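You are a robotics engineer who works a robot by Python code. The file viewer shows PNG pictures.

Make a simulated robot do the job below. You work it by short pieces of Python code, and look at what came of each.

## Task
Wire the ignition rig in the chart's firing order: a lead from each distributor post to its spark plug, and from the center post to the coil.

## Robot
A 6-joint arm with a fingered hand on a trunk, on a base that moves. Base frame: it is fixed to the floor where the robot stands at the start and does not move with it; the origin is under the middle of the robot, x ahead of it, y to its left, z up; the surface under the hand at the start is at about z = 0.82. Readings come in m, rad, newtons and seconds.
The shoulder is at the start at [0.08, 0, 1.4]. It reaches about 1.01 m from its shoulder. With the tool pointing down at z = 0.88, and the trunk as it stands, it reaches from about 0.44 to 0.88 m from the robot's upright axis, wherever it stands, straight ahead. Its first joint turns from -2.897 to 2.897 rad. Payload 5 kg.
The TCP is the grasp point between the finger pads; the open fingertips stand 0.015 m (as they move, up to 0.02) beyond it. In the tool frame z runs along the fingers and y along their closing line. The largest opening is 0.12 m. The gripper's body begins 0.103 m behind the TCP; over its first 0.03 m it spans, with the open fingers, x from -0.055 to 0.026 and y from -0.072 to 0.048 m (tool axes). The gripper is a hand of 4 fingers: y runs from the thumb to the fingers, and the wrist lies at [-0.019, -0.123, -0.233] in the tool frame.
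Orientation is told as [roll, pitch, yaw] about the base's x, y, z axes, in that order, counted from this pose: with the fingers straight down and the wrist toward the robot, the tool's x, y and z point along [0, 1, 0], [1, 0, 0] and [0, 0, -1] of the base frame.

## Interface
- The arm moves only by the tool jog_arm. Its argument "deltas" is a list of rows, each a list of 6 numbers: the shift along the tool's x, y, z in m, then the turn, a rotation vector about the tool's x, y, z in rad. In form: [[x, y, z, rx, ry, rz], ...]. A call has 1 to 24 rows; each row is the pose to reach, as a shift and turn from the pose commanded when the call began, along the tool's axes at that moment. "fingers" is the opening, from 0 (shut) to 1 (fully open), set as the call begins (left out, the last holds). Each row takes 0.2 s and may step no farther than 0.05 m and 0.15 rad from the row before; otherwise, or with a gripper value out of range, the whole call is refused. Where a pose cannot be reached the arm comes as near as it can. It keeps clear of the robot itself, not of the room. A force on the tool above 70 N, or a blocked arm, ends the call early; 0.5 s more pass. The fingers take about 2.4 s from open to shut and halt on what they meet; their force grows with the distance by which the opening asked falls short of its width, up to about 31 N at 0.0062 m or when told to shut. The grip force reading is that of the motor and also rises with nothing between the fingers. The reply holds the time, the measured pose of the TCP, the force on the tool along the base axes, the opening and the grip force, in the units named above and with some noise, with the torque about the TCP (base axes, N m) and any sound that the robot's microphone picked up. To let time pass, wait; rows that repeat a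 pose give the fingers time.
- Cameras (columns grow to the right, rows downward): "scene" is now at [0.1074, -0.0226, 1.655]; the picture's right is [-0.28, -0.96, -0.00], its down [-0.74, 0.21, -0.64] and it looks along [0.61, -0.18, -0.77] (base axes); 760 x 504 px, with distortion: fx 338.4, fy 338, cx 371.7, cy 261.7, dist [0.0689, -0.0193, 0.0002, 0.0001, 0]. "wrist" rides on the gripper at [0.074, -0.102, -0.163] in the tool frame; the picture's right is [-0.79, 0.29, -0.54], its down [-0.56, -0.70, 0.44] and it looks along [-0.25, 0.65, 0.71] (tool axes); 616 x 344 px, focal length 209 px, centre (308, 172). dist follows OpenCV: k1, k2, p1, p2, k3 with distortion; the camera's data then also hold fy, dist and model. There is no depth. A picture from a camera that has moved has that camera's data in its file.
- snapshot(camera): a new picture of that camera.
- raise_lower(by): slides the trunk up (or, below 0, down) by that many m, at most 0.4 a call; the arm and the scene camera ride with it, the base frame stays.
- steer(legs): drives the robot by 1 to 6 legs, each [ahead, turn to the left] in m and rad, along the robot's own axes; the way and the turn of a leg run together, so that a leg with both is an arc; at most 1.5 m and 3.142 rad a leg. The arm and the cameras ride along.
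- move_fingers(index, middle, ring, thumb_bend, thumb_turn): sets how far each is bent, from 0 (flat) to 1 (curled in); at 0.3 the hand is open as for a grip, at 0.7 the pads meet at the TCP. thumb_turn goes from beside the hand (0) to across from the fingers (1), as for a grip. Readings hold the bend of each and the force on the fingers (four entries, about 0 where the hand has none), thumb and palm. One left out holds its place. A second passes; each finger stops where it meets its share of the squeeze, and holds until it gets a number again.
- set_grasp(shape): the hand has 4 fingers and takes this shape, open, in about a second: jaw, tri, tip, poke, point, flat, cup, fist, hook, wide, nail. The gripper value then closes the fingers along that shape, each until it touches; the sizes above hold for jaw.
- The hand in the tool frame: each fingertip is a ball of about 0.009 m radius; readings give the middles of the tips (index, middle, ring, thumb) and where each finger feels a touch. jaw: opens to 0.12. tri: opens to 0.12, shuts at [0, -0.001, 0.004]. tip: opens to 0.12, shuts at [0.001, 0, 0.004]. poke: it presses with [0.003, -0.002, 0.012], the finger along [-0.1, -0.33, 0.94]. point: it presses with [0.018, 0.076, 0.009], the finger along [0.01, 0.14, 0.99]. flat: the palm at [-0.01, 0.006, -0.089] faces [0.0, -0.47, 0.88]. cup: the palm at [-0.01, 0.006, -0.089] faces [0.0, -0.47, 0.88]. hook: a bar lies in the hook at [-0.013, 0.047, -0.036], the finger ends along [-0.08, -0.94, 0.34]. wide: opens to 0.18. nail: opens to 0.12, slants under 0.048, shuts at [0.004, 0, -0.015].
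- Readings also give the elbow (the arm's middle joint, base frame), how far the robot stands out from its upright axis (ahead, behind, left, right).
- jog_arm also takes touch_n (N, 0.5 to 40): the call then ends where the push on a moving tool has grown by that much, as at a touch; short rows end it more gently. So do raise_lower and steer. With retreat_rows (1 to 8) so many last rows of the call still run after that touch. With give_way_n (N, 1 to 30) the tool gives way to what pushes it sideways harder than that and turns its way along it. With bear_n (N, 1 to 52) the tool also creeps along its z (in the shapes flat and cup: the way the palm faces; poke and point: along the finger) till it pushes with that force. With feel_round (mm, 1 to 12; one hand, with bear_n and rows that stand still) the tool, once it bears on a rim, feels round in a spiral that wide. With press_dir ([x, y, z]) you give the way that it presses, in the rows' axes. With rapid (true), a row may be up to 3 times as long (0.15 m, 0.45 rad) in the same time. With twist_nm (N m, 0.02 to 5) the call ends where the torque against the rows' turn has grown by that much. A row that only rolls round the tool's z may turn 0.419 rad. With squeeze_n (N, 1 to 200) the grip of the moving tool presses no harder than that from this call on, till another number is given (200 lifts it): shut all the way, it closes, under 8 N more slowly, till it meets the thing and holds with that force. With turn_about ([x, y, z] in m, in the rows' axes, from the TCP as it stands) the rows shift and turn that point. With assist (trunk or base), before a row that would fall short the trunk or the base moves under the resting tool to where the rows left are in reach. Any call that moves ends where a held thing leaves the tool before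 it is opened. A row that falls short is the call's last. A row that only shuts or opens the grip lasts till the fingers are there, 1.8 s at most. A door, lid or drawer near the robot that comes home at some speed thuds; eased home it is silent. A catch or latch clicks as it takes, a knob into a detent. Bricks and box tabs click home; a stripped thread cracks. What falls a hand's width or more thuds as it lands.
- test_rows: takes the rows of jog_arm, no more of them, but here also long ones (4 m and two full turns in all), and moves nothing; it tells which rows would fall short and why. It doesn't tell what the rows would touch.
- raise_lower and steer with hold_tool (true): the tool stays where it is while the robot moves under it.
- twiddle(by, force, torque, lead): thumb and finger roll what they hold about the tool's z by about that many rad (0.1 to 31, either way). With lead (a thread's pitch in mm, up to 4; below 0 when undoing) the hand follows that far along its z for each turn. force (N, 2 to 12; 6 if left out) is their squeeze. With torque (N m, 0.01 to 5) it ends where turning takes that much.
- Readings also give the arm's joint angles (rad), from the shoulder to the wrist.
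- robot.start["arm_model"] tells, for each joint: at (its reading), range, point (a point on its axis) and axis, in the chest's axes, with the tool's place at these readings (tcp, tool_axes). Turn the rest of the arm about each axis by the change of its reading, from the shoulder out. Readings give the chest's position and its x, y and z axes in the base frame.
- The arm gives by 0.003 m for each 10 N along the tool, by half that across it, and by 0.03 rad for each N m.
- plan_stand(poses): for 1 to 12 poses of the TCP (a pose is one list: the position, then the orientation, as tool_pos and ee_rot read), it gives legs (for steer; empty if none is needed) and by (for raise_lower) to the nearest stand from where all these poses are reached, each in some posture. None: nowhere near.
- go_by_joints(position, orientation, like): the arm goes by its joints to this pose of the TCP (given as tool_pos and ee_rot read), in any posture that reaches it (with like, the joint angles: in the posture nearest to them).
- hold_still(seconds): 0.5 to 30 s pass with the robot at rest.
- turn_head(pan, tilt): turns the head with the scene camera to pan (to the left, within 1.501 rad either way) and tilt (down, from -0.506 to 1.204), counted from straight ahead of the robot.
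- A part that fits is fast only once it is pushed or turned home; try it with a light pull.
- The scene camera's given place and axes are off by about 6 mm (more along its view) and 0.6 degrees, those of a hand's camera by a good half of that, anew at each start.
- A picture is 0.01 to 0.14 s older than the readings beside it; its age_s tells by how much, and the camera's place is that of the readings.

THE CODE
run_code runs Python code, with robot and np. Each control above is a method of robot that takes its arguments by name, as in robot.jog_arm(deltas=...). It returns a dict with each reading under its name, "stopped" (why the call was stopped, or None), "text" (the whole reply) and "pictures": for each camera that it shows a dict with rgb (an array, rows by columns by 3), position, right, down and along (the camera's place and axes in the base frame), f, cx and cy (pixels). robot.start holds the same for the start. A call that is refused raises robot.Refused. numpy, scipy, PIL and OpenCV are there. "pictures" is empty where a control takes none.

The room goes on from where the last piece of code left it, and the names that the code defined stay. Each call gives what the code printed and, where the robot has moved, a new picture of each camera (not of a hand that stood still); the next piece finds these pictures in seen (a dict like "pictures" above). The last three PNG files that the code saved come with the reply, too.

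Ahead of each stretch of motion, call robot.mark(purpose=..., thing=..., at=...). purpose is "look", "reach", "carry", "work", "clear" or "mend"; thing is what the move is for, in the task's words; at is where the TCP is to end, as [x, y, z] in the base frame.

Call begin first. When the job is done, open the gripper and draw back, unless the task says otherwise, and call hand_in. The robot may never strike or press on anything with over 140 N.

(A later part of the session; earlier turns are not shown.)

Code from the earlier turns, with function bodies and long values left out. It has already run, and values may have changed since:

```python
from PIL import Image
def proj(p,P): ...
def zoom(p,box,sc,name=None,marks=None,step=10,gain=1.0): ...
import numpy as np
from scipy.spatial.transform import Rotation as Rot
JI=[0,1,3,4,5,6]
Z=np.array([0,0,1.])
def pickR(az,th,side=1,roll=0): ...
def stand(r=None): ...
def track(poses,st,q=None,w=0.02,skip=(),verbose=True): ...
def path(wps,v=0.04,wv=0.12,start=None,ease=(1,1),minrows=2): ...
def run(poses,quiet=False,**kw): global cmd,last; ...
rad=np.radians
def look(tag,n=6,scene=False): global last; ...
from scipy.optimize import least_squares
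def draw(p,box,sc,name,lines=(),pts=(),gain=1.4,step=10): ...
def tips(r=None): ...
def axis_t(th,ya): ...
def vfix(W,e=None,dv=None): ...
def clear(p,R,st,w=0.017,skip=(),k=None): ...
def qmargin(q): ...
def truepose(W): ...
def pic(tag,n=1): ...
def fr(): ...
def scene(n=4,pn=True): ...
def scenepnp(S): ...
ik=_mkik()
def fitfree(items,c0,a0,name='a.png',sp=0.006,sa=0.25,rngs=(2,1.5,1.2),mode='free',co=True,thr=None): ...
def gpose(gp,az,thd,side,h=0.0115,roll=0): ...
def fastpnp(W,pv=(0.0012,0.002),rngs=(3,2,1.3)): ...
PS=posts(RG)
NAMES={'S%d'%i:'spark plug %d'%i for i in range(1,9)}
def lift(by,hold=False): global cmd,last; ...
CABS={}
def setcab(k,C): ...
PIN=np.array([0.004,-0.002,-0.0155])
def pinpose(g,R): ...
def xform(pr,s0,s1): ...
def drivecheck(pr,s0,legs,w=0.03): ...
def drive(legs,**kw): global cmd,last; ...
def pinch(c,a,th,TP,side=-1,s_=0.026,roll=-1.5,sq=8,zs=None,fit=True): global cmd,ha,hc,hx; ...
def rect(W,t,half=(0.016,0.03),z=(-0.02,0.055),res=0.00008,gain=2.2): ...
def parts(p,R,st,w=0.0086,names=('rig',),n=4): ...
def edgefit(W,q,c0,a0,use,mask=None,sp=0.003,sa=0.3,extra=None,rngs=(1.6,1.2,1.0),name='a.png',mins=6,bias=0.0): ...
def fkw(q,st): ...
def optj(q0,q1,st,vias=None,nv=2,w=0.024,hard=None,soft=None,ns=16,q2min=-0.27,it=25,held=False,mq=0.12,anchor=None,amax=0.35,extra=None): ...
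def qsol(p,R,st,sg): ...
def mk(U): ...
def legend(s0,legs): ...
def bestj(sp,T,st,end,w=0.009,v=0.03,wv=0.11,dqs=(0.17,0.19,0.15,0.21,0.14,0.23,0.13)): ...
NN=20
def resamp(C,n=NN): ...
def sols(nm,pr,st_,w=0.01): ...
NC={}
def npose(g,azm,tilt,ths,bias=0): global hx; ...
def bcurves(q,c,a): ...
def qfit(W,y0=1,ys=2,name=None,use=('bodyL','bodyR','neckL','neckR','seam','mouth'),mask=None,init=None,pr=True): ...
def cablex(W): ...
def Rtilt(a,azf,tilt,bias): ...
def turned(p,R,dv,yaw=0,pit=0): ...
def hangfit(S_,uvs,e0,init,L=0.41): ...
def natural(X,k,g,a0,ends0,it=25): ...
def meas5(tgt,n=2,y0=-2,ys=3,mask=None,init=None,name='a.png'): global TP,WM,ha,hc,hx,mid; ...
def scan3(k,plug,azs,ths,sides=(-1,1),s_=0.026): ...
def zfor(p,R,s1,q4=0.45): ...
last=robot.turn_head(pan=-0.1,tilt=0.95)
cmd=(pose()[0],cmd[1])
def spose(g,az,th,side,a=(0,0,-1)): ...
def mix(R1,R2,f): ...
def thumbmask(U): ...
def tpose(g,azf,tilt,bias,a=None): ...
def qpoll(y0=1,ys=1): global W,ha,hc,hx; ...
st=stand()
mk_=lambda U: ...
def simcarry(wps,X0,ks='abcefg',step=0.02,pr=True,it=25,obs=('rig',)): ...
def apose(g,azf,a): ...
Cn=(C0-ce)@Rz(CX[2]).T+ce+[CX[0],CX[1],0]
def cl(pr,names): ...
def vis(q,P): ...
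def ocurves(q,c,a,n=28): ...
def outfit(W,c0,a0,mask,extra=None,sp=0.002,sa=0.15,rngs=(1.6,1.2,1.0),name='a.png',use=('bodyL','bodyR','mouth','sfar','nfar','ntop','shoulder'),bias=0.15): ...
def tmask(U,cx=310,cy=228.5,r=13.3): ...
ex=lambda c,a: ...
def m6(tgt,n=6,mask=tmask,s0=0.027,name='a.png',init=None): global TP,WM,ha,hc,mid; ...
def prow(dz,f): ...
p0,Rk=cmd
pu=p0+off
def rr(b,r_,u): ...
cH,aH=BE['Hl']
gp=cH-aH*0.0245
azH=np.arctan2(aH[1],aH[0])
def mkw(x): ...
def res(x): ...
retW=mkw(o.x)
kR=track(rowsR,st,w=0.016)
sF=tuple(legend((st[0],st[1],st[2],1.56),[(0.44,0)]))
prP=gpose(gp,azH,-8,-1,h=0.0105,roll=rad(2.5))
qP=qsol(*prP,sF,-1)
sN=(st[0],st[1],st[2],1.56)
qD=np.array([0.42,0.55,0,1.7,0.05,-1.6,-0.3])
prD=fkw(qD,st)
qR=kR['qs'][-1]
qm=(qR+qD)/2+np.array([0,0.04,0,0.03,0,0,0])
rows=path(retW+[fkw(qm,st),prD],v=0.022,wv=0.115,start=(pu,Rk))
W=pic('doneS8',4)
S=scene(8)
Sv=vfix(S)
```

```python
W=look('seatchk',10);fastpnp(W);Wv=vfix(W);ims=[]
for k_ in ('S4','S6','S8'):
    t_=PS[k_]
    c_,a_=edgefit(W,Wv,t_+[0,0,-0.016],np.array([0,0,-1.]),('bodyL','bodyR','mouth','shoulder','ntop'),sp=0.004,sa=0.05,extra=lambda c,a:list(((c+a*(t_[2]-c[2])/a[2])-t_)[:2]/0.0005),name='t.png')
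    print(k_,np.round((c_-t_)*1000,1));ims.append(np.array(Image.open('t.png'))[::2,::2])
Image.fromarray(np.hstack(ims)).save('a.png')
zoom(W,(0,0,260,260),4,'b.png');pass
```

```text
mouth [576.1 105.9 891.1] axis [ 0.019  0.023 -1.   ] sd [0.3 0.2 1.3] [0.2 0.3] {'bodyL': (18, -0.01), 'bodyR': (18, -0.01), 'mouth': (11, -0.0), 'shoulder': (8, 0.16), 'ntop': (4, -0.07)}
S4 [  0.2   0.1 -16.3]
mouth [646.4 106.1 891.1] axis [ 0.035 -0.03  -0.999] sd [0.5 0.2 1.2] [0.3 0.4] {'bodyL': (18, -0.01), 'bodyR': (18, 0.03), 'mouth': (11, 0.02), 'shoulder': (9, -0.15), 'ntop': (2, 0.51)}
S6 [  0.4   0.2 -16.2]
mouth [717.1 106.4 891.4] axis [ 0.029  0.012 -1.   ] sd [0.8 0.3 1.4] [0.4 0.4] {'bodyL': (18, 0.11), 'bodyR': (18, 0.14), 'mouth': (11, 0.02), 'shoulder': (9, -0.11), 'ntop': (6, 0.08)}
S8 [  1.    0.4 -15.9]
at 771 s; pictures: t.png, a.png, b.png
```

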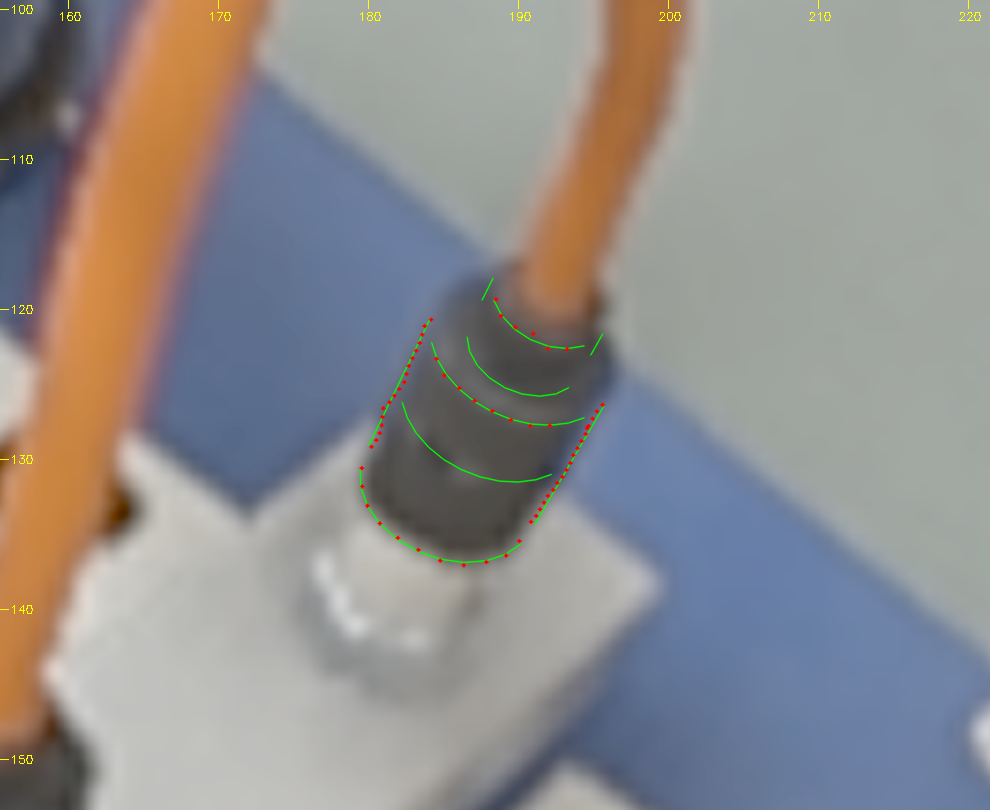

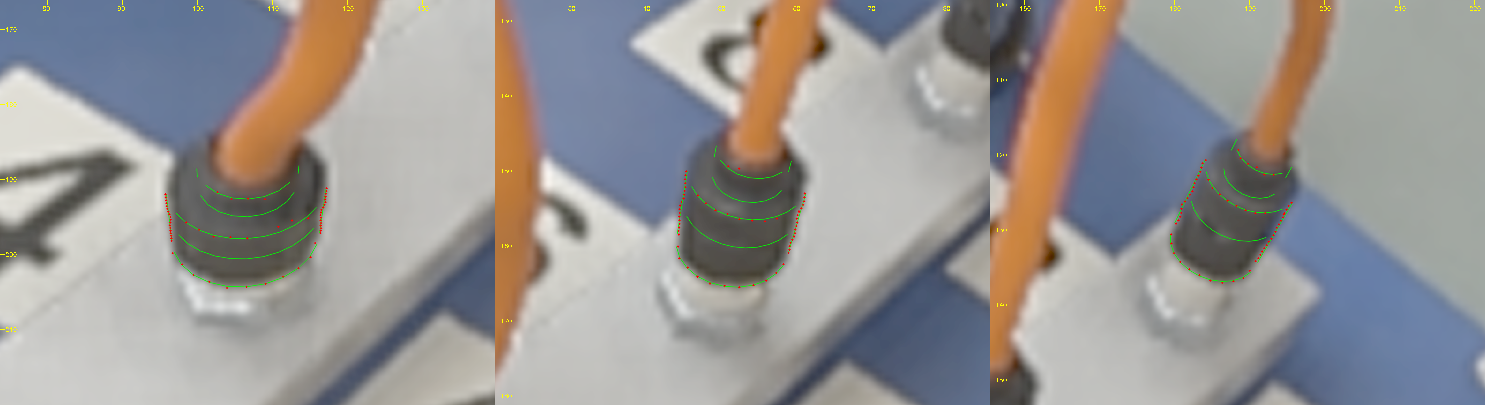

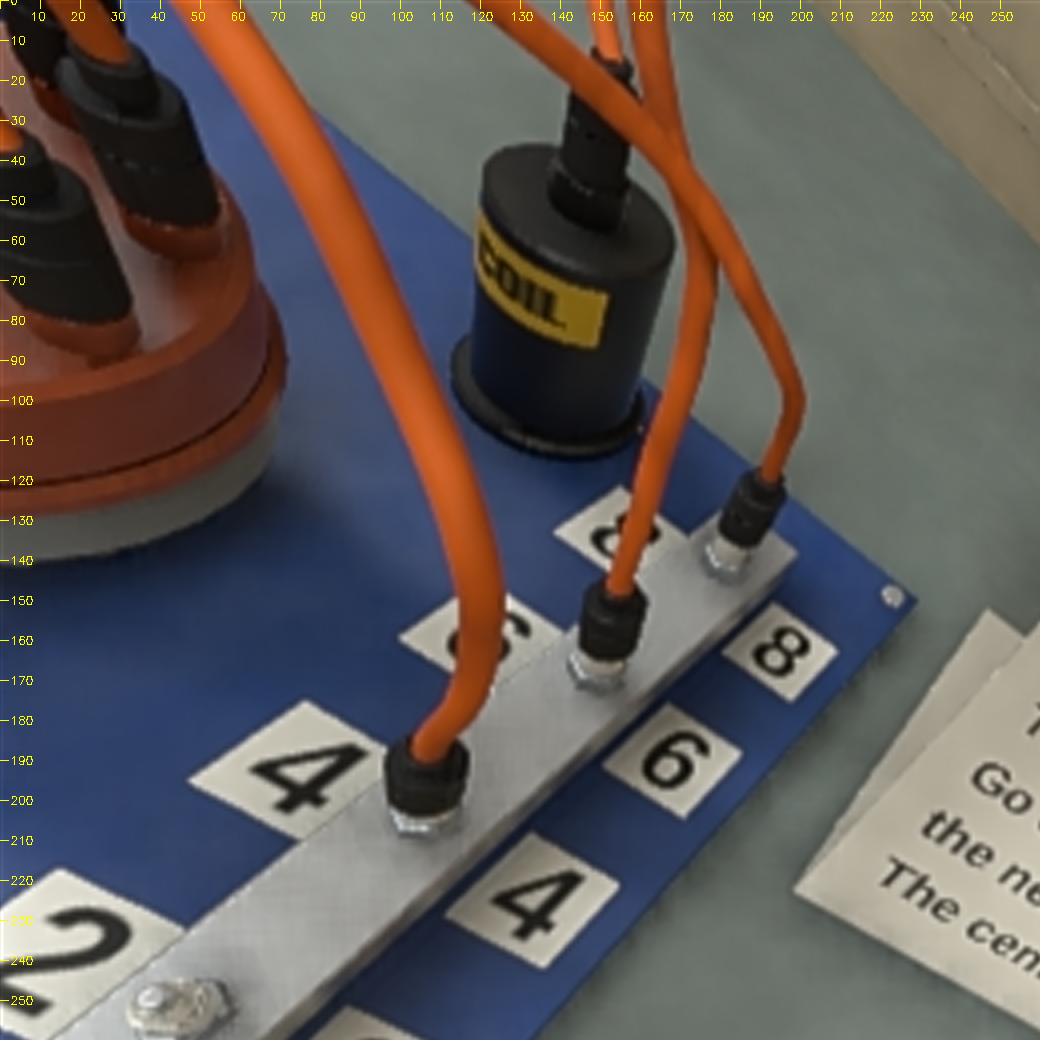

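```python
def fit2(e0,e1,full,parts_,init,L=0.41):
    pl=[(q_,resamp(np.c_[np.array(u,float),np.zeros(len(u))],200)[:,:2]) for q_,u in full];pp=[(q_,resamp(np.c_[np.array(u,float),np.zeros(len(u))],14)[:,:2]) for q_,u in parts_]
    def res(x):
        C=np.vstack([e0,x.reshape(-1,3),e1]);e=np.diff(C,axis=0);l=np.linalg.norm(e,axis=1);t=np.vstack([Z,e/l[:,None],-Z]);D=resamp(C,200);r=[(l-L/NN)/0.0002,np.diff(t,axis=0).ravel()*6]
        for q_,u in pl: r+=[np.linalg.norm(proj(q_,C)[:,None]-u[None],axis=2).min(1)*1.5,np.linalg.norm(proj(q_,D)[:,None]-u[None,::12],axis=2).min(0)*1.5]
        for q_,u in pp: r.append(np.linalg.norm(u[:,None]-vis(q_,D)[None],axis=2).min(1)*0.4)
        return np.concatenate(r)
    o=least_squares(res,resamp(init,NN)[1:-1].ravel(),x_scale=0.01,max_nfev=40);return resamp(np.vstack([e0,o.x.reshape(-1,3),e1]),59)
top=lambda k:PS[k]+[0,0,0.027]
zs=lambda L:[(240+x/5.5,130+y/5.5) for x,y in L];zw=lambda L:[(x/4,y/4) for x,y in L]
Cb=fit2(top('S6'),top('P4'),[(Sv,zs([(778,560),(768,470),(750,380),(705,320),(675,250),(635,213),(585,193),(548,207),(515,243),(475,265),(463,310),(475,390),(482,428)]))],[(Wv,zw([(618,590),(640,510),(690,380),(706,280),(680,170),(650,60),(645,0)]))],CABS['b'])
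Cf=fit2(top('P2'),top('S4'),[(Sv,zs([(378,495),(395,440),(440,405),(500,388),(560,362),(605,355),(660,375),(720,410),(765,465),(798,505),(795,580),(777,660)]))],[(Wv,zw([(428,750),(470,700),(483,600),(445,470),(375,300),(310,150),(210,0)]))],CABS['f'])
Cgg=fit2(top('P1'),top('S8'),[(Sv,zs([(392,545),(400,470),(425,420),(490,385),(545,350),(620,332),(715,328),(770,355),(796,410),(792,465)]))],[(Wv,zw([(768,480),(793,400),(760,310),(715,225),(660,140),(580,70),(485,0)]))],CABS['g'])
for k_,C in (('b',Cb),('f',Cf),('g',Cgg)): setcab(k_,C);NC[k_]=C;print(k_,np.round(C[::10],3).tolist())
Image.fromarray(draw(S,(240,130,440,310),5.5,None,lines=[(proj(Sv,CABS[k]),(0,255,0)) for k in 'abcdefg'],gain=1.2)).save('a.png')
print(clear(*prP,sF,0.03,skip=('table','board'))[:4]);drivecheck(xform(cmd,st,sN),sN,[(0.44,0)])
```

```text
b [[0.646, 0.106, 0.934], [0.667, 0.119, 0.999], [0.68, 0.143, 1.061], [0.676, 0.169, 1.124], [0.683, 0.229, 1.124], [0.672, 0.267, 1.071]]
f [[0.611, 0.309, 1.01], [0.596, 0.28, 1.071], [0.594, 0.224, 1.11], [0.598, 0.158, 1.109], [0.584, 0.109, 1.063], [0.578, 0.097, 0.996]]
g [[0.578, 0.296, 1.01], [0.576, 0.277, 1.076], [0.599, 0.226, 1.111], [0.649, 0.186, 1.088], [0.69, 0.144, 1.051], [0.707, 0.109, 0.996]]
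[(0.0188, 'chart', 'fore'), (0.0488, 'cab_b', 'fore'), (0.0733, 'door', 'index'), (0.0742, 'cab_f', 'fore')]
drive end [0.319 0.146 0.175 1.56 ] tcp [1.038 0.02  1.183] [(0.0674, 'door', 'index'), (0.068, 'cab_b', 'fore'), (0.0757, 'cab_f', 'fore'), (0.0986, 'cab_g', 'fore')]
at 771 s; pictures: a.png
```

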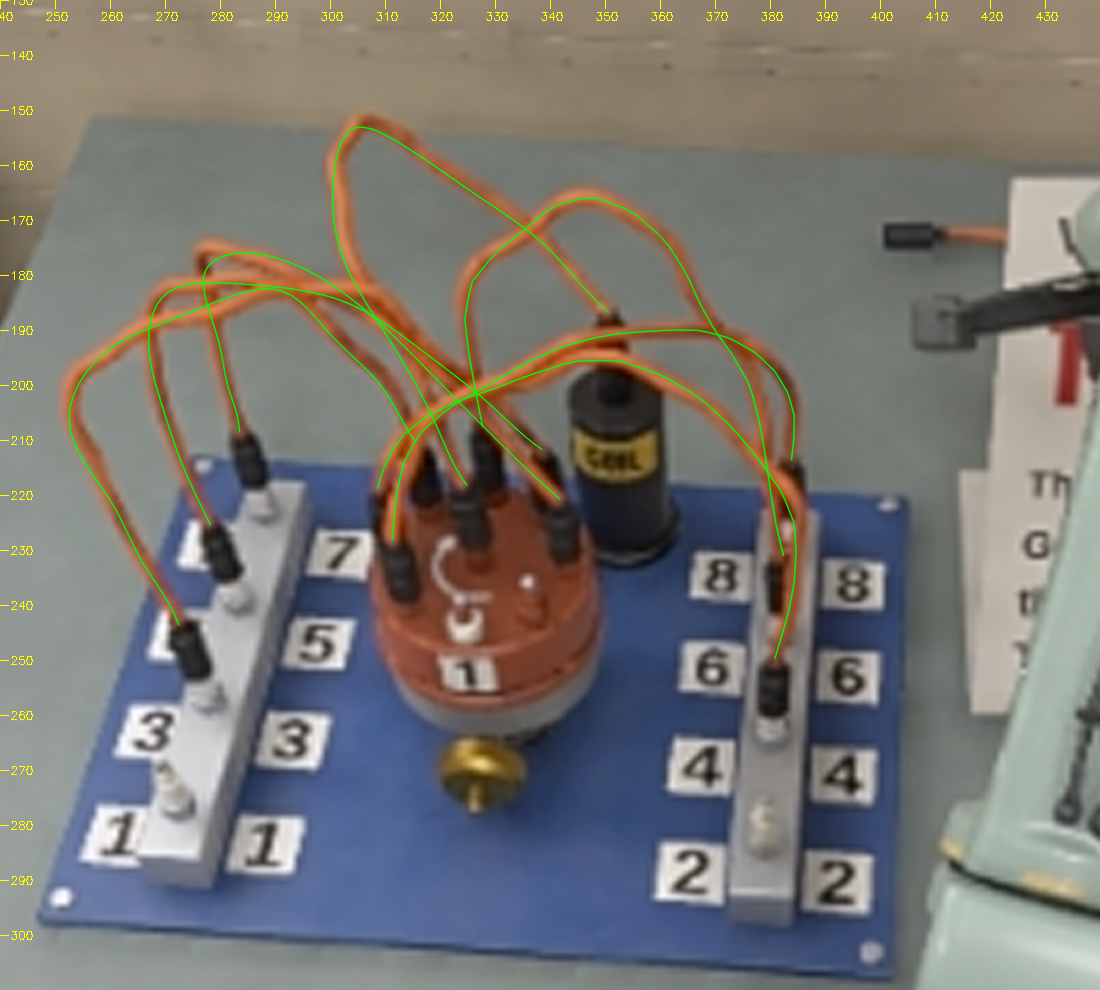

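```python
print(proj(Sv,cH),proj(Sv,cH-aH*0.043))
robot.mark(purpose="reach",thing="lead behind the chart, for plug 2",at=list(map(float,prP[0])))
lift(1.556-stand()[3]);drive([[0.44,0]]);st=stand();print(st,last['trunk travel left (down, up)'])
```

```text
[400.9433 173.0469] [412.1158 172.9226]
t 772.5 stop None pos [ 0.6053 -0.0546  1.1791] err [0.3 1.9 0.4] [-0.001 -0.002 -0.008] F [-0.4, -0.3, 1.1] w 0.0166 gf 0.0
stand [0.3227 0.1469 0.1795 1.5565] None
t 775.6 stop None pos [1.0407 0.0261 1.1806] err [0.8 1.9 2.3] [-0.004 -0.001 -0.009] F [0.7, -0.1, 0.4] w 0.0166 gf 0.0
(0.3227, 0.1469, np.float64(0.1794688809865887), 1.5565) [-0.836, 0.004]
at 776 s; pictures: scene, wrist
```

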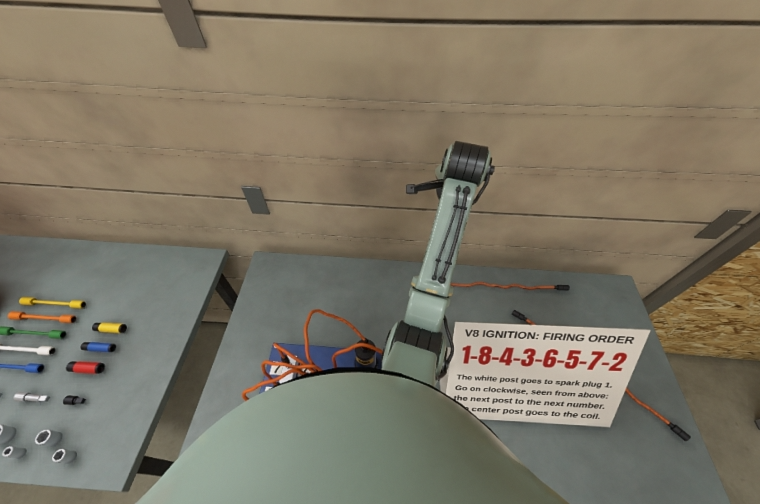

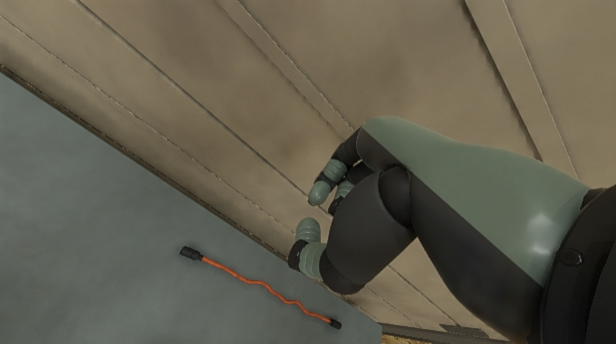

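```python
W=look('hfar',4);W['dv']=np.zeros(6)
cH2,aH2=fitfree([W],cH,aH,mode='flat',co=False)
for th,roll in ((-8,2.5),(-5,2.5),(-8,0),(-12,0)):
    prP=gpose(cH2-aH2*0.0245,np.arctan2(aH2[1],aH2[0]),th,-1,h=0.0105,roll=rad(roll))
    rows=path([(prP[0]+[0,0,0.2],Rot.from_matrix([cmd[1],prP[1]]).mean([0.3,0.7]).as_matrix()),(prP[0]+[0,0,0.1],prP[1]),(prP[0]+[0,0,0.0],prP[1])],v=0.035);k=track(rows,st,w=0.03,skip=('table',))
    print(parts(*prP,st,names=('table',)))
```

```text
boot mouth [1.0323 0.057  0.829 ] axis [-0.1114  0.9938  0.    ] az 96.4 el 0.0 sd [0.1 0.1 6. ] [ 0.5 14.3] n [57] rms 0.11
rows 13 joint margin 0.55 (2, 5) max dq 0.16 end q [ 0.43  0.54  0.    0.61  0.19 -0.55 -0.54] 
 clear [(0.0167, 'chart', 'fore', 12), (0.0327, 'cab_f', 'fore', 6), (0.0375, 'cab_b', 'fore', 9), (0.0663, 'door', 'index', 0), (0.0669, 'cab_g', 'fore', 6), (0.1405, 'rig', 'fore', 12)]
[('table:itip', -1), ('table:ttip', 1), ('table:index', 1), ('table:thumb', 4)]
rows 13 joint margin 0.53 (12, 3) max dq 0.17 end q [ 0.45  0.56  0.    0.57  0.28 -0.56 -0.61] 
 clear [(0.0123, 'chart', 'fore', 12), (0.0358, 'cab_f', 'fore', 6), (0.0425, 'cab_b', 'fore', 9), (0.0663, 'door', 'index', 0), (0.0702, 'cab_g', 'fore', 5), (0.1459, 'cab_e', 'fore', 5)]
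[('table:itip', -1), ('table:ttip', 1), ('table:index', 1), ('table:thumb', 4)]
rows 13 joint margin 0.56 (2, 5) max dq 0.16 end q [ 0.44  0.51  0.    0.65  0.23 -0.52 -0.58] 
 clear [(0.011, 'chart', 'fore', 12), (0.0298, 'cab_f', 'fore', 6), (0.0335, 'cab_b', 'fore', 9), (0.0655, 'cab_g', 'fore', 6), (0.0664, 'door', 'index', 0), (0.1346, 'rig', 'fore', 12)]
[('table:itip', 0), ('table:ttip', 0), ('table:index', 2), ('table:thumb', 3)]
rows 13 joint margin 0.57 (2, 5) max dq 0.15 end q [ 0.41  0.49  0.    0.68  0.09 -0.5  -0.48] 
 clear [(0.0188, 'chart', 'fore', 12), (0.0244, 'cab_b', 'fore', 9), (0.0259, 'cab_f', 'fore', 7), (0.0586, 'cab_g', 'fore', 9), (0.0664, 'door', 'index', 0), (0.1231, 'rig', 'fore', 12)]
[('table:itip', 0), ('table:ttip', 0), ('table:index', 2), ('table:thumb', 3)]
at 776 s; pictures: a.png
```

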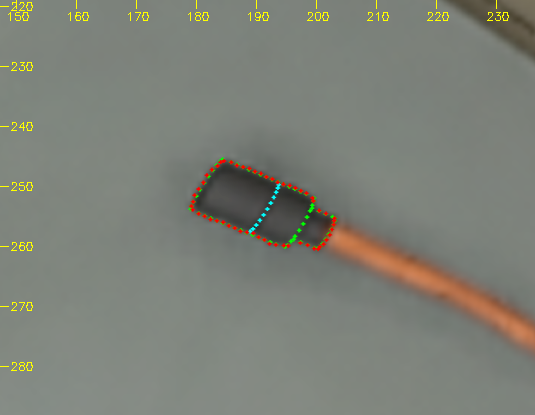

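```python
THP,RLP=-8,1.5
prP=gpose(cH2-aH2*0.0245,np.arctan2(aH2[1],aH2[0]),THP,-1,h=0.0105,roll=rad(RLP))
rows=path([(prP[0]+[0,0,0.2],Rot.from_matrix([cmd[1],prP[1]]).mean([0.3,0.7]).as_matrix()),(prP[0]+[0,0,0.1],prP[1]),(prP[0]+[0,0,0.022],prP[1])],v=0.035);k=track(rows,st,w=0.03,skip=('table',))
r=run(rows,fingers=0.27);print(stand())
W=look('hnear',4);W['dv']=np.zeros(6);TP=truepose(W)
cH3,aH3=fitfree([W],cH2,aH2,mode='flat',co=False);print('true-cmd',(TP[0]-cmd[0])*1000)
```

```text
rows 12 joint margin 0.56 (2, 5) max dq 0.14 end q [ 0.43  0.48  0.    0.79  0.17 -0.65 -0.52] 
 clear [(0.0177, 'chart', 'fore', 11), (0.0314, 'cab_f', 'fore', 6), (0.0358, 'cab_b', 'fore', 9), (0.0663, 'cab_g', 'fore', 6), (0.0664, 'door', 'index', 0), (0.1399, 'cab_a', 'fore', 11)]
t 778.6 stop None pos [1.0371 0.0275 0.8395] err [1.4 0.1 2.6] [-0.003 -0.001 -0.01 ] F [0.5, -0.1, -0.3] w 0.032 gf 0.1
   {"joints allow a turn about the tool's z of": [1.047, -0.524]}
(0.3227, 0.1477, np.float64(0.1793526412195918), 1.5561)
boot mouth [1.0308 0.0576 0.829 ] axis [-0.1118  0.9937  0.    ] az 96.4 el 0.0 sd [0.1 0.1 6. ] [ 0.4 14.3] n [42] rms 0.11
true-cmd [1.1947 0.0007 3.6405]
at 779 s; pictures: scene, wrist, a.png
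```

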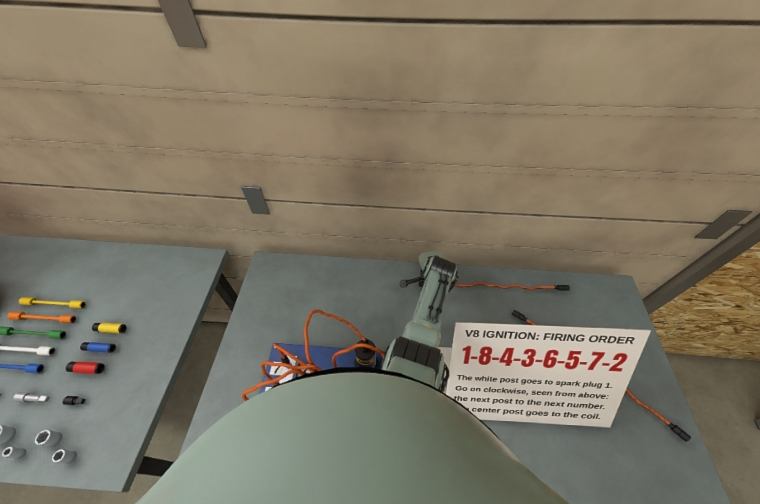

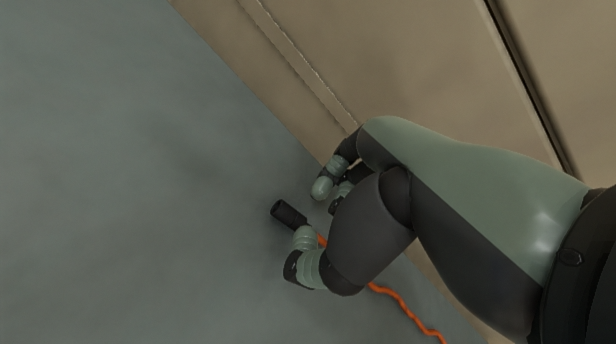

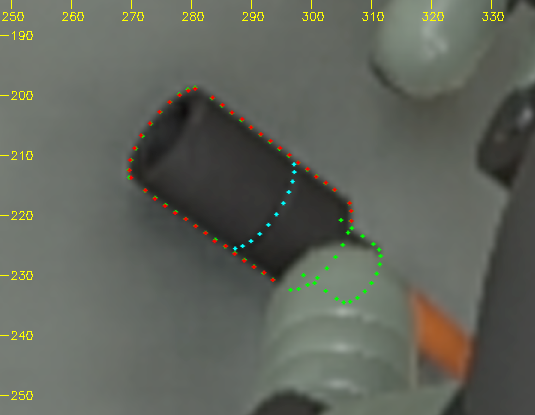

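```python
W=pinch(cH3,aH3,THP,TP,s_=0.0245,roll=RLP,fit=False)
AXP=np.array([0.0045,-0.0014,-0.0150]);a_=axis_t(rad(THP),0)
W=look('hg',4);hc,ha=qfit(W,0,3,name='a.png',init=(AXP+a_*0.0245,a_));print(stand(),tips())
```

```text
t 780.6 stop stopped in row 5: the force on the tool changed by as much as was asked; the commanded pose now lies on the row's line, as far along as the tool got pos [1.0359 0.028  0.8167] err [0. 0. 0.] [0. 0. 0.] F [-0.1, 0.6, 0.9] w 0.0327 gf 0.0
   {'touch': [[0.0081, 0.0202, -0.0054], None, None, None], "joints allow a turn about the tool's z of": [0.873, -0.349], 'stopped in row 5': "the force on the tool changed by as much as was asked; the commanded pose now lies on the row's line, as far along as the tool got"}
[[1.0604 0.0371 0.8303]
 [1.0099 0.0311 0.834 ]]
t 783.1 stop None pos [1.0362 0.029  0.8157] err [ 0.3  1.  -1. ] [ 0.    -0.003 -0.001] F [0.7, 0.9, 2.8] w 0.0109 gf 7.9
   {'mean force': [-0.2, 0.37, 2.97], 'touch': [[0.0064, 0.0085, -0.0121], None, None, [0.0029, -0.0103, -0.0176]], "joints allow a turn about the tool's z of": [0.873, -0.175]}
  fingers [9.4, 0.0, 0.0, 0.0, 7.2, 0.1] [0.0045, 0.0114, -0.0147] [0.0037, -0.018, -0.0175] [[0.0064, 0.0085, -0.0121], None, None, [0.0029, -0.0103, -0.0176]]
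theta -11.9 yaw -5.2 s 22.3 off [ 0.2 -1.   1.5] mouth [ 26.5  -4.4 -18.1]
(0.3227, 0.1477, np.float64(0.1794688809865887), 1.5561) [[1.0472 0.0367 0.8294]
 [1.018  0.0333 0.8329]]
at 783 s; pictures: scene, wrist, a.png
```

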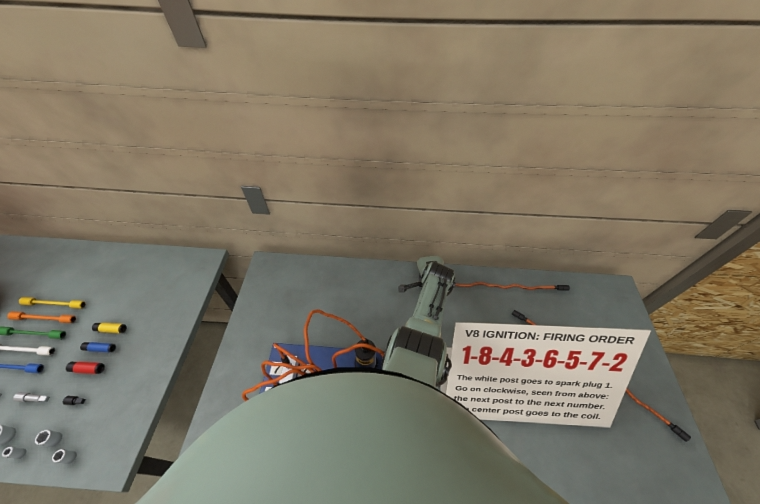

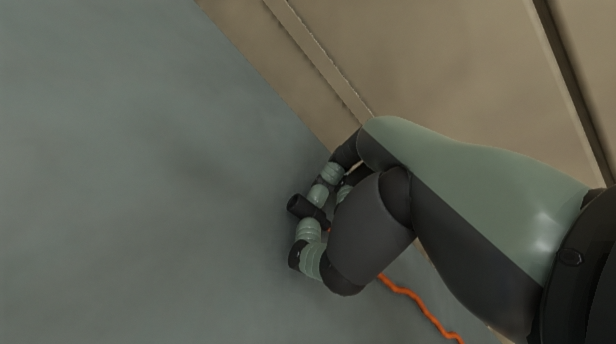

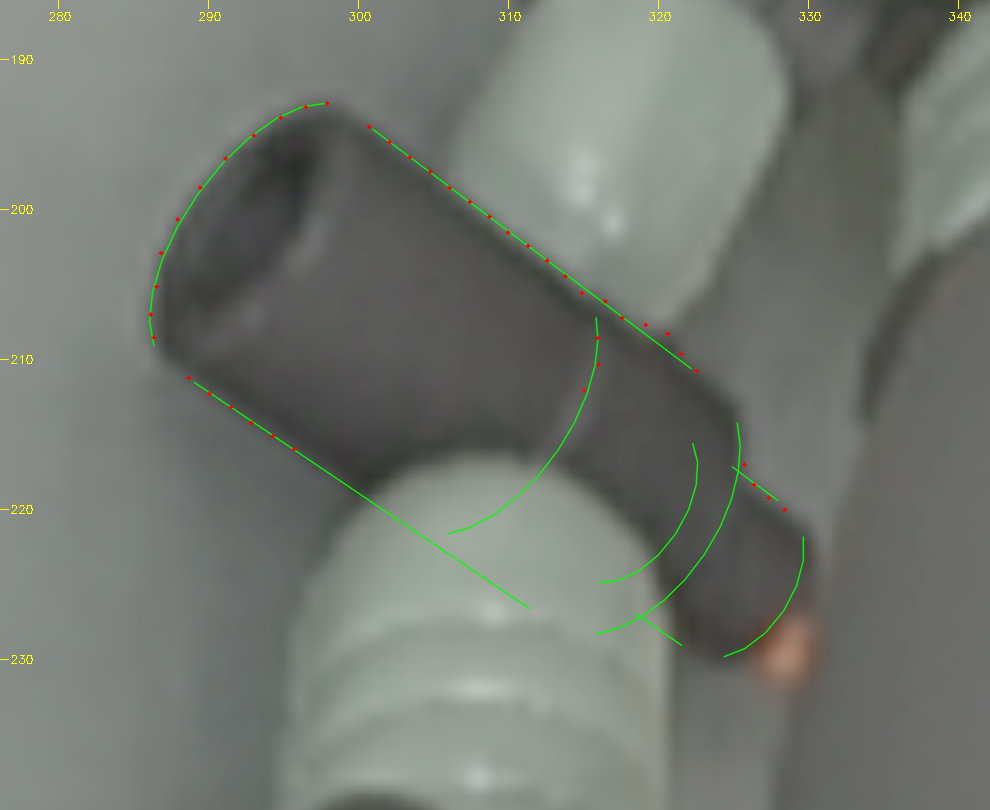

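```python
st=stand();q0=np.array(last['joint angles']);print(np.round(q0,2))
PHI=lambda h:np.interp(h,[0,0.015,0.05,0.1,0.2,0.3,0.4,0.47],[0,9,22,37,58,71,80,90])
def thstar(g,R):
    ph=rad(PHI(g[2]-0.83));u=np.array([np.cos(ph)*np.cos(rad(97)),np.cos(ph)*np.sin(rad(97)),np.sin(ph)]);t=R.T@u
    return np.degrees(np.arctan2(t[2],t[0])),np.hypot(t[0],t[2])
def lp(g,be,ro=0,az=96): 
    R=pickR(rad(az),rad(be),-1,0);a=R@axis_t(rad(20),0);return pinpose(g,Rot.from_rotvec(a*rad(ro)).as_matrix()@R)
for g,be,ro in [((1.03,0.07,0.845),5,0),((1.02,0.13,0.88),27,0),((1.0,0.19,0.95),55,0),((1.0,0.22,1.08),80,0),((1.0,0.22,1.08),80,-20),((1.0,0.2,1.25),100,-20),((1.0,0.2,1.25),100,-40),((0.98,0.16,1.42),110,-50),((0.98,0.16,1.42),110,-80)]:
    pr=lp(g,be,ro);print(np.round(thstar(g,pr[1]),1),np.round(pr[1][:,2],2),end=' ');sols(str((g,be,ro)),pr,st)
for g,azm,tl in [((0.95,0.1,1.62),62,120),((0.95,0.1,1.62),70,150),((0.95,0.1,1.62),90,170),((1.0,0.1,1.62),90,130)]:
    pr=npose(g,azm,tl,25);print(np.round(thstar(g,pr[1]),1),np.round(pr[1][:,2],2),end=' ');sols(str((g,azm,tl)),pr,st)
```

```text
[ 0.43  0.52  0.    0.63  0.19 -0.53 -0.53]
[-4.  1.] [-0.01  0.09 -1.  ] ((1.03, 0.07, 0.845), 5, 0) [([0.46, 0.5, 0.7, 0.48, -0.67, -0.65], 0.66), ([0.46, 0.5, 0.7, -2.66, 0.67, 2.49], 0.2)] [(0.0073, 'chart', 'fore'), (0.0452, 'cab_b', 'fore'), (0.0605, 'cab_f', 'fore')]
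[5. 1.] [-0.05  0.45 -0.89] ((1.02, 0.13, 0.88), 27, 0) [([0.49, 0.51, 0.7, 0.83, -0.89, -0.69], 0.67), ([0.49, 0.51, 0.7, -2.31, 0.89, 2.45], 0.55)] [(-0.0004, 'chart', 'fore'), (0.0531, 'cab_b', 'fore'), (0.0651, 'cab_f', 'fore')]
[13.8  1. ] [-0.09  0.81 -0.57] ((1.0, 0.19, 0.95), 55, 0) [([0.52, 0.49, 0.71, 1.2, -1.15, -0.62], 0.68), ([0.52, 0.49, 0.71, -1.94, 1.15, 2.53], 0.48)] [(-0.0155, 'chart', 'fore'), (0.0555, 'cab_b', 'fore'), (0.062, 'cab_f', 'fore')]
[15.5  1. ] [-0.1   0.98 -0.17] ((1.0, 0.22, 1.08), 80, 0) [([0.51, 0.43, 0.93, 1.48, -1.33, -0.29], 0.68), ([0.51, 0.43, 0.93, -1.67, 1.33, 2.86], 0.15)] [(-0.001, 'chart', 'fore'), (0.0456, 'cab_f', 'fore'), (0.0503, 'cab_b', 'fore')]
[15.6  1. ] [ 0.22  0.96 -0.15] ((1.0, 0.22, 1.08), 80, -20) [([0.47, 0.23, 1.16, 1.67, -1.01, -0.43], 0.5), ([0.47, 0.23, 1.16, -1.47, 1.01, 2.71], 0.29)] [(-0.0115, 'chart', 'fore'), (-0.0003, 'cab_f', 'fore'), (0.0166, 'cab_b', 'fore')]
[17.3  1. ] [0.22 0.96 0.18] ((1.0, 0.2, 1.25), 100, -20) [([0.49, 0.19, 1.54, 1.68, -0.98, 0.14], 0.46), ([0.49, 0.19, 1.54, -1.46, 0.98, -3.01], -0.0)] [(0.0166, 'cab_f', 'fore'), (0.0392, 'cab_b', 'fore'), (0.0434, 'chart', 'fore')]
[17.7  1. ] [0.52 0.83 0.21] ((1.0, 0.2, 1.25), 100, -40) [([0.36, 0.04, 1.69, 1.77, -0.53, -0.05], 0.31), ([0.36, 0.04, 1.69, -1.37, 0.53, 3.09], -0.09)] [(-0.0029, 'cab_f', 'fore'), (0.0103, 'cab_b', 'fore'), (0.0362, 'cab_g', 'fore')]
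[20.  1.] [0.65 0.68 0.34] ((0.98, 0.16, 1.42), 110, -50) [([0.34, 0.06, 2.15, 0.7, -0.44, 1.22], 0.33), ([0.34, 0.06, 2.15, -2.44, 0.44, -1.92], 0.33)] [(0.0438, 'cab_f', 'fore'), (0.072, 'cab_g', 'fore'), (0.0756, 'cab_b', 'fore')]
[20.  1.] [0.9  0.26 0.34] ((0.98, 0.16, 1.42), 110, -80) [([0.01, 0.07, 2.14, -1.1, -0.62, 2.62], 0.34), ([0.01, 0.07, 2.14, 2.05, 0.62, -0.52], 0.34)] [(0.0356, 'cab_f', 'fore'), (0.0479, 'cab_g', 'fore'), (0.0629, 'cab_b', 'fore')]
[25.   0.5] [ 0.97 -0.1   0.21] ((0.95, 0.1, 1.62), 62, 120) [([0.2, 0.32, 2.31, -0.99, -0.41, 1.28], 0.26), ([0.2, 0.32, 2.31, 2.15, 0.41, -1.86], 0.26)] [(0.0112, 'cab_f', 'fore'), (0.0357, 'cab_g', 'fore'), (0.0584, 'cab_b', 'fore')]
[25.   0.9] [ 0.92 -0.11  0.37] ((0.95, 0.1, 1.62), 70, 150) [([0.06, 0.37, 2.23, -1.4, -0.71, 2.03], 0.34), ([0.06, 0.37, 2.23, 1.74, 0.71, -1.11], 0.34)] [(0.0099, 'cab_f', 'fore'), (0.0246, 'cab_g', 'fore'), (0.0454, 'cab_b', 'fore')]
[25.  1.] [0.91 0.07 0.42] ((0.95, 0.1, 1.62), 90, 170) [([0.08, 0.38, 2.33, -0.96, -0.83, 2.08], 0.23), ([0.08, 0.38, 2.33, 2.19, 0.83, -1.06], 0.23)] [(0.0116, 'cab_f', 'fore'), (0.0267, 'cab_g', 'fore'), (0.0419, 'cab_b', 'fore')]
[25.   0.6] [0.91 0.32 0.27] ((1.0, 0.1, 1.62), 90, 130) [([0.35, 0.4, 2.14, -0.01, -0.23, 0.93], 0.42), ([0.35, 0.4, 2.14, 3.13, 0.23, -2.22], -0.27)] [(0.0258, 'cab_f', 'fore'), (0.0517, 'cab_b', 'fore'), (0.0552, 'cab_g', 'fore')]
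at 783 s; pictures: none, as the robot has not moved
```

```python
prE=npose((1.035,0.11,1.62),80,132,25);qE=qsol(*prE,st,-1);print(np.round(qE,2),clear(*prE,st,0.01)[:3])
vias=[qsol(*lp(g,be,ro),st,-1) for g,be,ro in [((1.02,0.15,0.885),24,0),((1.005,0.235,1.0),58,0),((1.01,0.24,1.19),90,-10),((1.03,0.19,1.42),108,-35)]]
print(np.round(vias,2))
def exL(gs,Rs):
    r=[]
    for g,R in zip(gs,Rs):
        t,k_=thstar(g,R);h=g[2]-0.83;r+=[(t-np.interp(h,[0,0.05,0.15,0.3,0.5],[-8,2,14,24,27]))*0.12*k_,max(0,g[0]-1.05)*100,max(0,0.99-g[0])*60]
    return r
sp,T=optj(q0,qE,st,vias=vias,w=0.01,hard={'chart':0.018,'door':0.05,'cab_f':0.025,'cab_b':0.025,'cab_a':0.03,'cab_g':0.025},soft={'table':0.02},ns=20,extra=exL,it=20)
rows,k=bestj(sp,T,st,prE,w=0.009,v=0.04,wv=0.11)
for p,R in rows[::2]: g=p+R@PIN;print(np.round(g,3),np.round(thstar(g,R),1),np.round(R[:,2],2),parts(p,R,st,names=('table',),n=1),clear(p,R,st,0.009,skip=('table',))[0])
```

```text
[ 0.23  0.45  0.    2.04 -1.01 -0.29  1.73] [(0.0304, 'cab_f', 'fore'), (0.0361, 'cab_b', 'fore'), (0.0487, 'cab_g', 'fore')]
[[ 0.44  0.45  0.    0.84  0.73 -0.88 -0.58]
 [ 0.44  0.4   0.    0.98  1.17 -1.17 -0.38]
 [ 0.45  0.29  0.    1.34  1.59 -1.14  0.  ]
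 [ 0.38  0.24  0.    1.93  1.18 -0.63  0.83]]
cost 8.91 in 7s
rows 41 joint margin 0.48 (25, 1) max dq 0.17 end q [ 0.23  0.45  0.    2.04 -1.01 -0.29  1.73] 
 clear [(0.0059, 'table', 'index', 0), (0.0121, 'chart', 'fore', 14), (0.0155, 'cab_f', 'fore', 33), (0.0239, 'cab_b', 'fore', 11), (0.0439, 'cab_g', 'fore', 35), (0.0669, 'door', 'index', 21)]
[1.033 0.042 0.832] [-7.2  1. ] [-0.02 -0.11 -0.99] [('table:itip', 2)] (0.0157, 'chart', 'fore')
[1.029 0.082 0.845] [-4.4  1. ] [-0.03  0.08 -1.  ] [('table:itip', 15)] (0.0178, 'chart', 'fore')
[1.027 0.128 0.867] [-0.4  1. ] [-0.04  0.29 -0.96] [('table:itip', 37)] (0.0184, 'chart', 'fore')
[1.025 0.166 0.893] [3.1 1. ] [-0.04  0.48 -0.88] [('table:ttip', 63)] (0.0177, 'chart', 'fore')
[1.023 0.197 0.92 ] [6.7 1. ] [-0.03  0.65 -0.76] [('table:curl', 87)] (0.0164, 'chart', 'fore')
[1.023 0.22  0.952] [11.  1.] [-0.02  0.8  -0.61] [('table:curl', 108)] (0.015, 'chart', 'fore')
[1.024 0.236 0.992] [14.8  1. ] [-0.01  0.9  -0.43] [('table:curl', 136)] (0.0134, 'chart', 'fore')
[1.024 0.244 1.042] [17.6  1. ] [-0.    0.97 -0.22] [('table:palm', 171)] (0.0121, 'chart', 'fore')
[1.026 0.241 1.105] [21.7  1. ] [ 0.    1.   -0.01] [('table:palm', 217)] (0.0134, 'chart', 'fore')
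[1.031 0.226 1.178] [25.2  1. ] [0.04 0.98 0.18] [('table:wrist', 256)] (0.0232, 'chart', 'fore')
[1.043 0.204 1.25 ] [25.8  1. ] [0.16 0.93 0.32] [('table:wrist', 302)] (0.0239, 'cab_f', 'fore')
[1.05  0.178 1.319] [24.7  1. ] [0.33 0.85 0.41] [('table:wrist', 356)] (0.0201, 'cab_f', 'fore')
[1.043 0.151 1.385] [28.5  1. ] [0.47 0.74 0.47] [('table:wrist', 408)] (0.0232, 'cab_f', 'fore')
[1.031 0.133 1.442] [29.1  1. ] [0.57 0.67 0.49] [('table:wrist', 450)] (0.027, 'cab_f', 'fore')
[1.026 0.127 1.479] [27.1  1. ] [0.64 0.62 0.45] [('table:wrist', 478)] (0.0267, 'cab_f', 'fore')
[1.027 0.124 1.508] [24.4  1. ] [0.71 0.58 0.4 ] [('table:wrist', 501)] (0.0206, 'cab_f', 'fore')
[1.031 0.122 1.532] [22.   0.9] [0.78 0.52 0.35] [('table:wrist', 521)] (0.0164, 'cab_f', 'fore')
[1.035 0.118 1.555] [20.4  0.9] [0.84 0.44 0.31] [('table:wrist', 539)] (0.0155, 'cab_f', 'fore')
[1.038 0.115 1.579] [20.4  0.8] [0.9  0.34 0.28] [('table:wrist', 556)] (0.0185, 'cab_f', 'fore')
[1.037 0.111 1.605] [22.6  0.7] [0.94 0.22 0.27] [('table:wrist', 573)] (0.0254, 'cab_f', 'fore')
[1.035 0.11  1.62 ] [25.   0.7] [0.95 0.15 0.28] [('table:wrist', 582)] (0.0304, 'cab_f', 'fore')
at 783 s; pictures: none, as the robot has not moved
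```

```python
robot.mark(purpose="carry",thing="lead to plug 2",at=[0.506,0.106,0.94])
r=run(rows[:19],fingers=0,squeeze_n=19);fr()
AXP=np.array([0.0050,-0.0014,-0.0150])
W=pic('t',1);hc,ha=qfit(W,0,3,name='a.png');print(stand())
rowsL=rows[19:]
```

```text
t 787.5 stop None pos [1.0361 0.2415 1.1758] err [ 2.6 -0.  -1.1] [-0.005  0.006  0.002] F [0.2, -0.5, -1.1] w 0.0096 gf 18.9
   {'touch': [[0.0049, 0.0066, -0.0147], None, None, [0.0041, -0.0101, -0.0167]], "joints allow a turn about the tool's z of": [1.92, -0.698]}
  fingers [17.9, 0.1, 0.0, 0.0, 17.6, 0.0] [0.0045, 0.0114, -0.0147] [0.0035, -0.0173, -0.017] [[0.0049, 0.0066, -0.0147], None, None, [0.0041, -0.0101, -0.0167]]
theta -7.2 yaw -0.7 s 21.6 off [ 0.3 -0.3  2.4] mouth [ 26.8  -2.  -15.3]
(0.323, 0.1478, np.float64(0.1793526412195918), 1.5561)
at 788 s; pictures: scene, wrist, a.png
```

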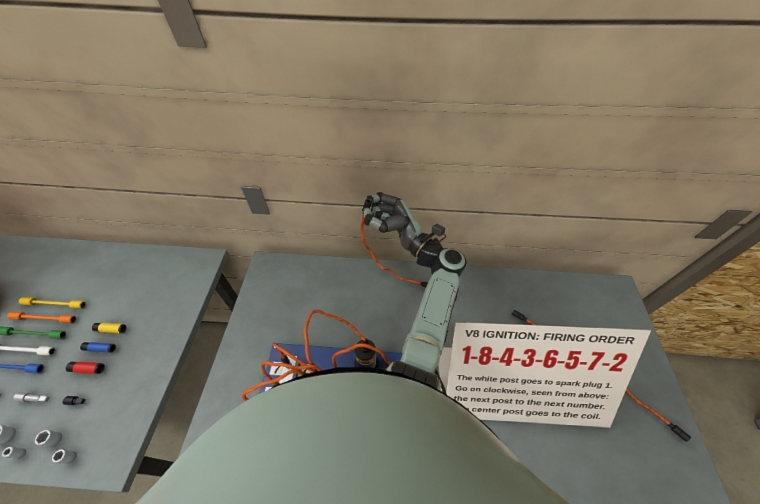

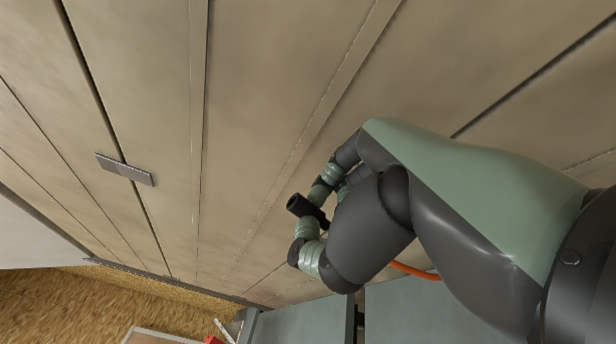

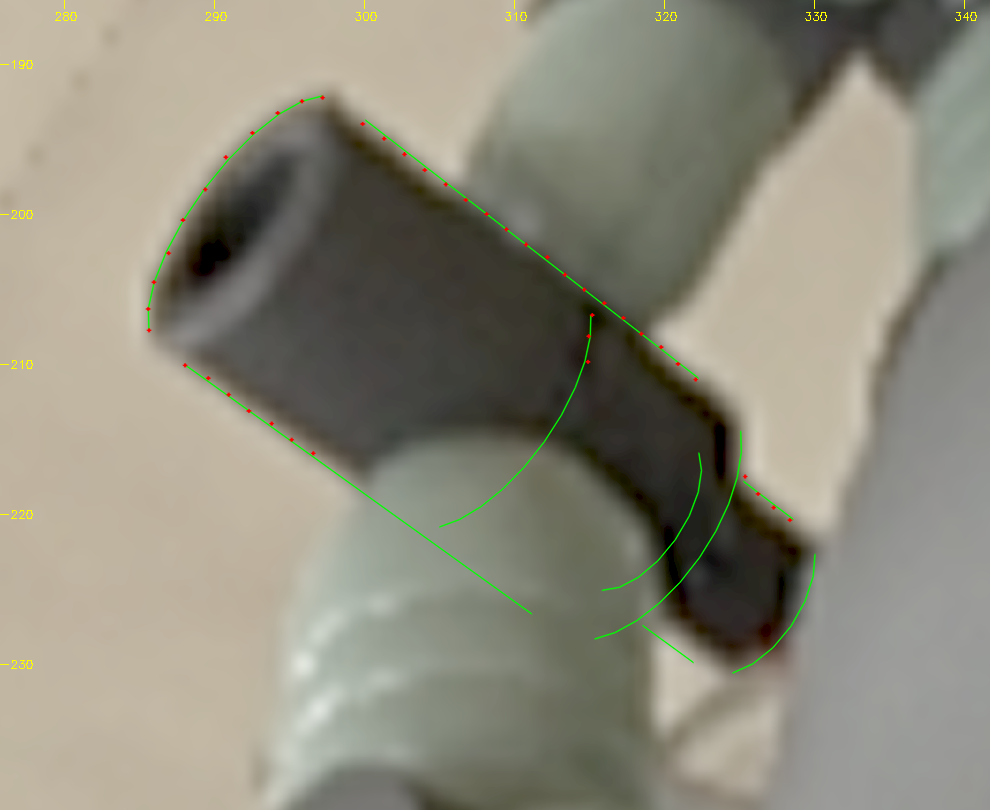

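```python
th0=-7;ha=axis_t(rad(th0),0);AXP=np.array([0.0052,-0.0017,-0.0130]);hc=AXP+ha*0.0216;hx=np.r_[hc-ha*0.02,rad(th0),0]
for back in (0.44,0.52,0.6):
  for zc in (1.556,1.48,1.40):
    sB=tuple(legend((st[0],st[1],st[2],zc),[(-back,0)]))
    for azf in (-40,-55):
        o_=[]
        for g,tl in ((PS['S2']+[0,0,0.006],0),(PS['S2']+[-0.01,-0.005,0.04],18)):
            pr=tpose(g,azf,tl,0);kk=[u for u in ik(*pr,sB,False) if u[0][5]<0];c_=clear(*pr,sB,0.009,skip=('rig',))[0]
            o_.append((np.round(kk[0][0][JI],2).tolist(),round(float(qmargin(kk[0][0])),2),c_) if kk else None)
        print(back,zc,azf,o_)
pr=tpose(PS['S2']+[0,0,0.006],-50,0,0);print(parts(*pr,st,names=('rig','board','table'),n=8))
```

```text
0.44 1.556 -40 [([-0.06, 0.04, 0.87, -2.73, -0.81, 1.18], 0.13, (0.0551, 'board', 'palm')), ([-0.07, 0.03, 0.86, -2.75, -1.01, 1.44], 0.12, (0.0473, 'table', 'cam'))]
0.44 1.556 -55 [([-0.23, 0.16, 0.7, -2.28, -1.04, 0.88], 0.43, (0.0472, 'table', 'cam')), ([-0.23, 0.16, 0.69, -2.35, -1.23, 1.17], 0.43, (0.0328, 'table', 'cam'))]
0.44 1.48 -40 [([-0.06, -0.1, 1.3, -2.56, -0.55, 0.96], 0.17, (0.0551, 'board', 'palm')), ([-0.07, -0.11, 1.3, -2.64, -0.75, 1.28], 0.16, (0.0473, 'table', 'cam'))]
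0.44 1.48 -55 [([-0.23, -0.0, 1.19, -2.08, -0.85, 0.55], 0.27, (0.0472, 'table', 'cam')), ([-0.23, -0.01, 1.19, -2.23, -1.01, 0.89], 0.26, (0.0328, 'table', 'cam'))]
0.44 1.4 -40 [([-0.06, -0.18, 1.62, -2.22, -0.37, 0.58], 0.09, (0.0551, 'board', 'palm')), ([-0.07, -0.19, 1.62, -2.46, -0.54, 1.05], 0.08, (0.0473, 'table', 'cam'))]
0.44 1.4 -55 [([-0.23, -0.08, 1.53, -1.85, -0.75, 0.22], 0.19, (0.0472, 'table', 'cam')), ([-0.23, -0.09, 1.53, -2.07, -0.87, 0.63], 0.18, (0.0328, 'table', 'cam'))]
0.52 1.556 -40 [([-0.05, 0.35, 0.39, -2.8, -0.96, 1.27], 0.06, (0.0551, 'board', 'palm')), ([-0.05, 0.34, 0.39, -2.79, -1.16, 1.52], 0.07, (0.0473, 'table', 'cam'))]
0.52 1.556 -55 [None, None]
0.52 1.48 -40 [([-0.05, 0.1, 1.07, -2.61, -0.57, 1.01], 0.25, (0.0551, 'board', 'palm')), ([-0.05, 0.09, 1.07, -2.67, -0.76, 1.31], 0.19, (0.0473, 'table', 'cam'))]
0.52 1.48 -55 [([-0.18, 0.22, 0.91, -2.16, -0.85, 0.64], 0.49, (0.0472, 'table', 'cam')), ([-0.19, 0.21, 0.91, -2.29, -1.02, 0.98], 0.48, (0.0328, 'table', 'cam'))]
0.52 1.4 -40 [([-0.05, 0.02, 1.42, -2.25, -0.36, 0.61], 0.29, (0.0551, 'board', 'palm')), ([-0.05, 0.01, 1.42, -2.48, -0.53, 1.07], 0.28, (0.0473, 'table', 'cam'))]
0.52 1.4 -55 [([-0.18, 0.12, 1.3, -1.9, -0.72, 0.28], 0.39, (0.0472, 'table', 'cam')), ([-0.19, 0.11, 1.3, -2.12, -0.84, 0.69], 0.38, (0.0328, 'table', 'cam'))]
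0.6 1.556 -40 [None, None]
0.6 1.556 -55 [None, None]
0.6 1.48 -40 [([-0.04, 0.37, 0.68, -2.7, -0.67, 1.12], 0.16, (0.0551, 'board', 'palm')), ([-0.04, 0.36, 0.69, -2.73, -0.87, 1.39], 0.13, (0.0473, 'table', 'cam'))]
0.6 1.48 -55 [None, None]
0.6 1.4 -40 [([-0.04, 0.23, 1.15, -2.38, -0.39, 0.74], 0.49, (0.0551, 'board', 'palm')), ([-0.04, 0.22, 1.16, -2.55, -0.57, 1.15], 0.32, (0.0473, 'table', 'cam'))]
0.6 1.4 -55 [([-0.15, 0.35, 0.98, -2.02, -0.73, 0.42], 0.62, (0.0472, 'table', 'cam')), ([-0.16, 0.34, 0.98, -2.2, -0.87, 0.81], 0.61, (0.0328, 'table', 'cam'))]
[('rig:ttip', 3), ('rig:itip', 3), ('rig:index', 8), ('rig:thumb', 9), ('rig:curl', 21), ('rig:palm', 39), ('table:cam', 52), ('board:thumb', 54)]
at 788 s; pictures: none, as the robot has not moved
```

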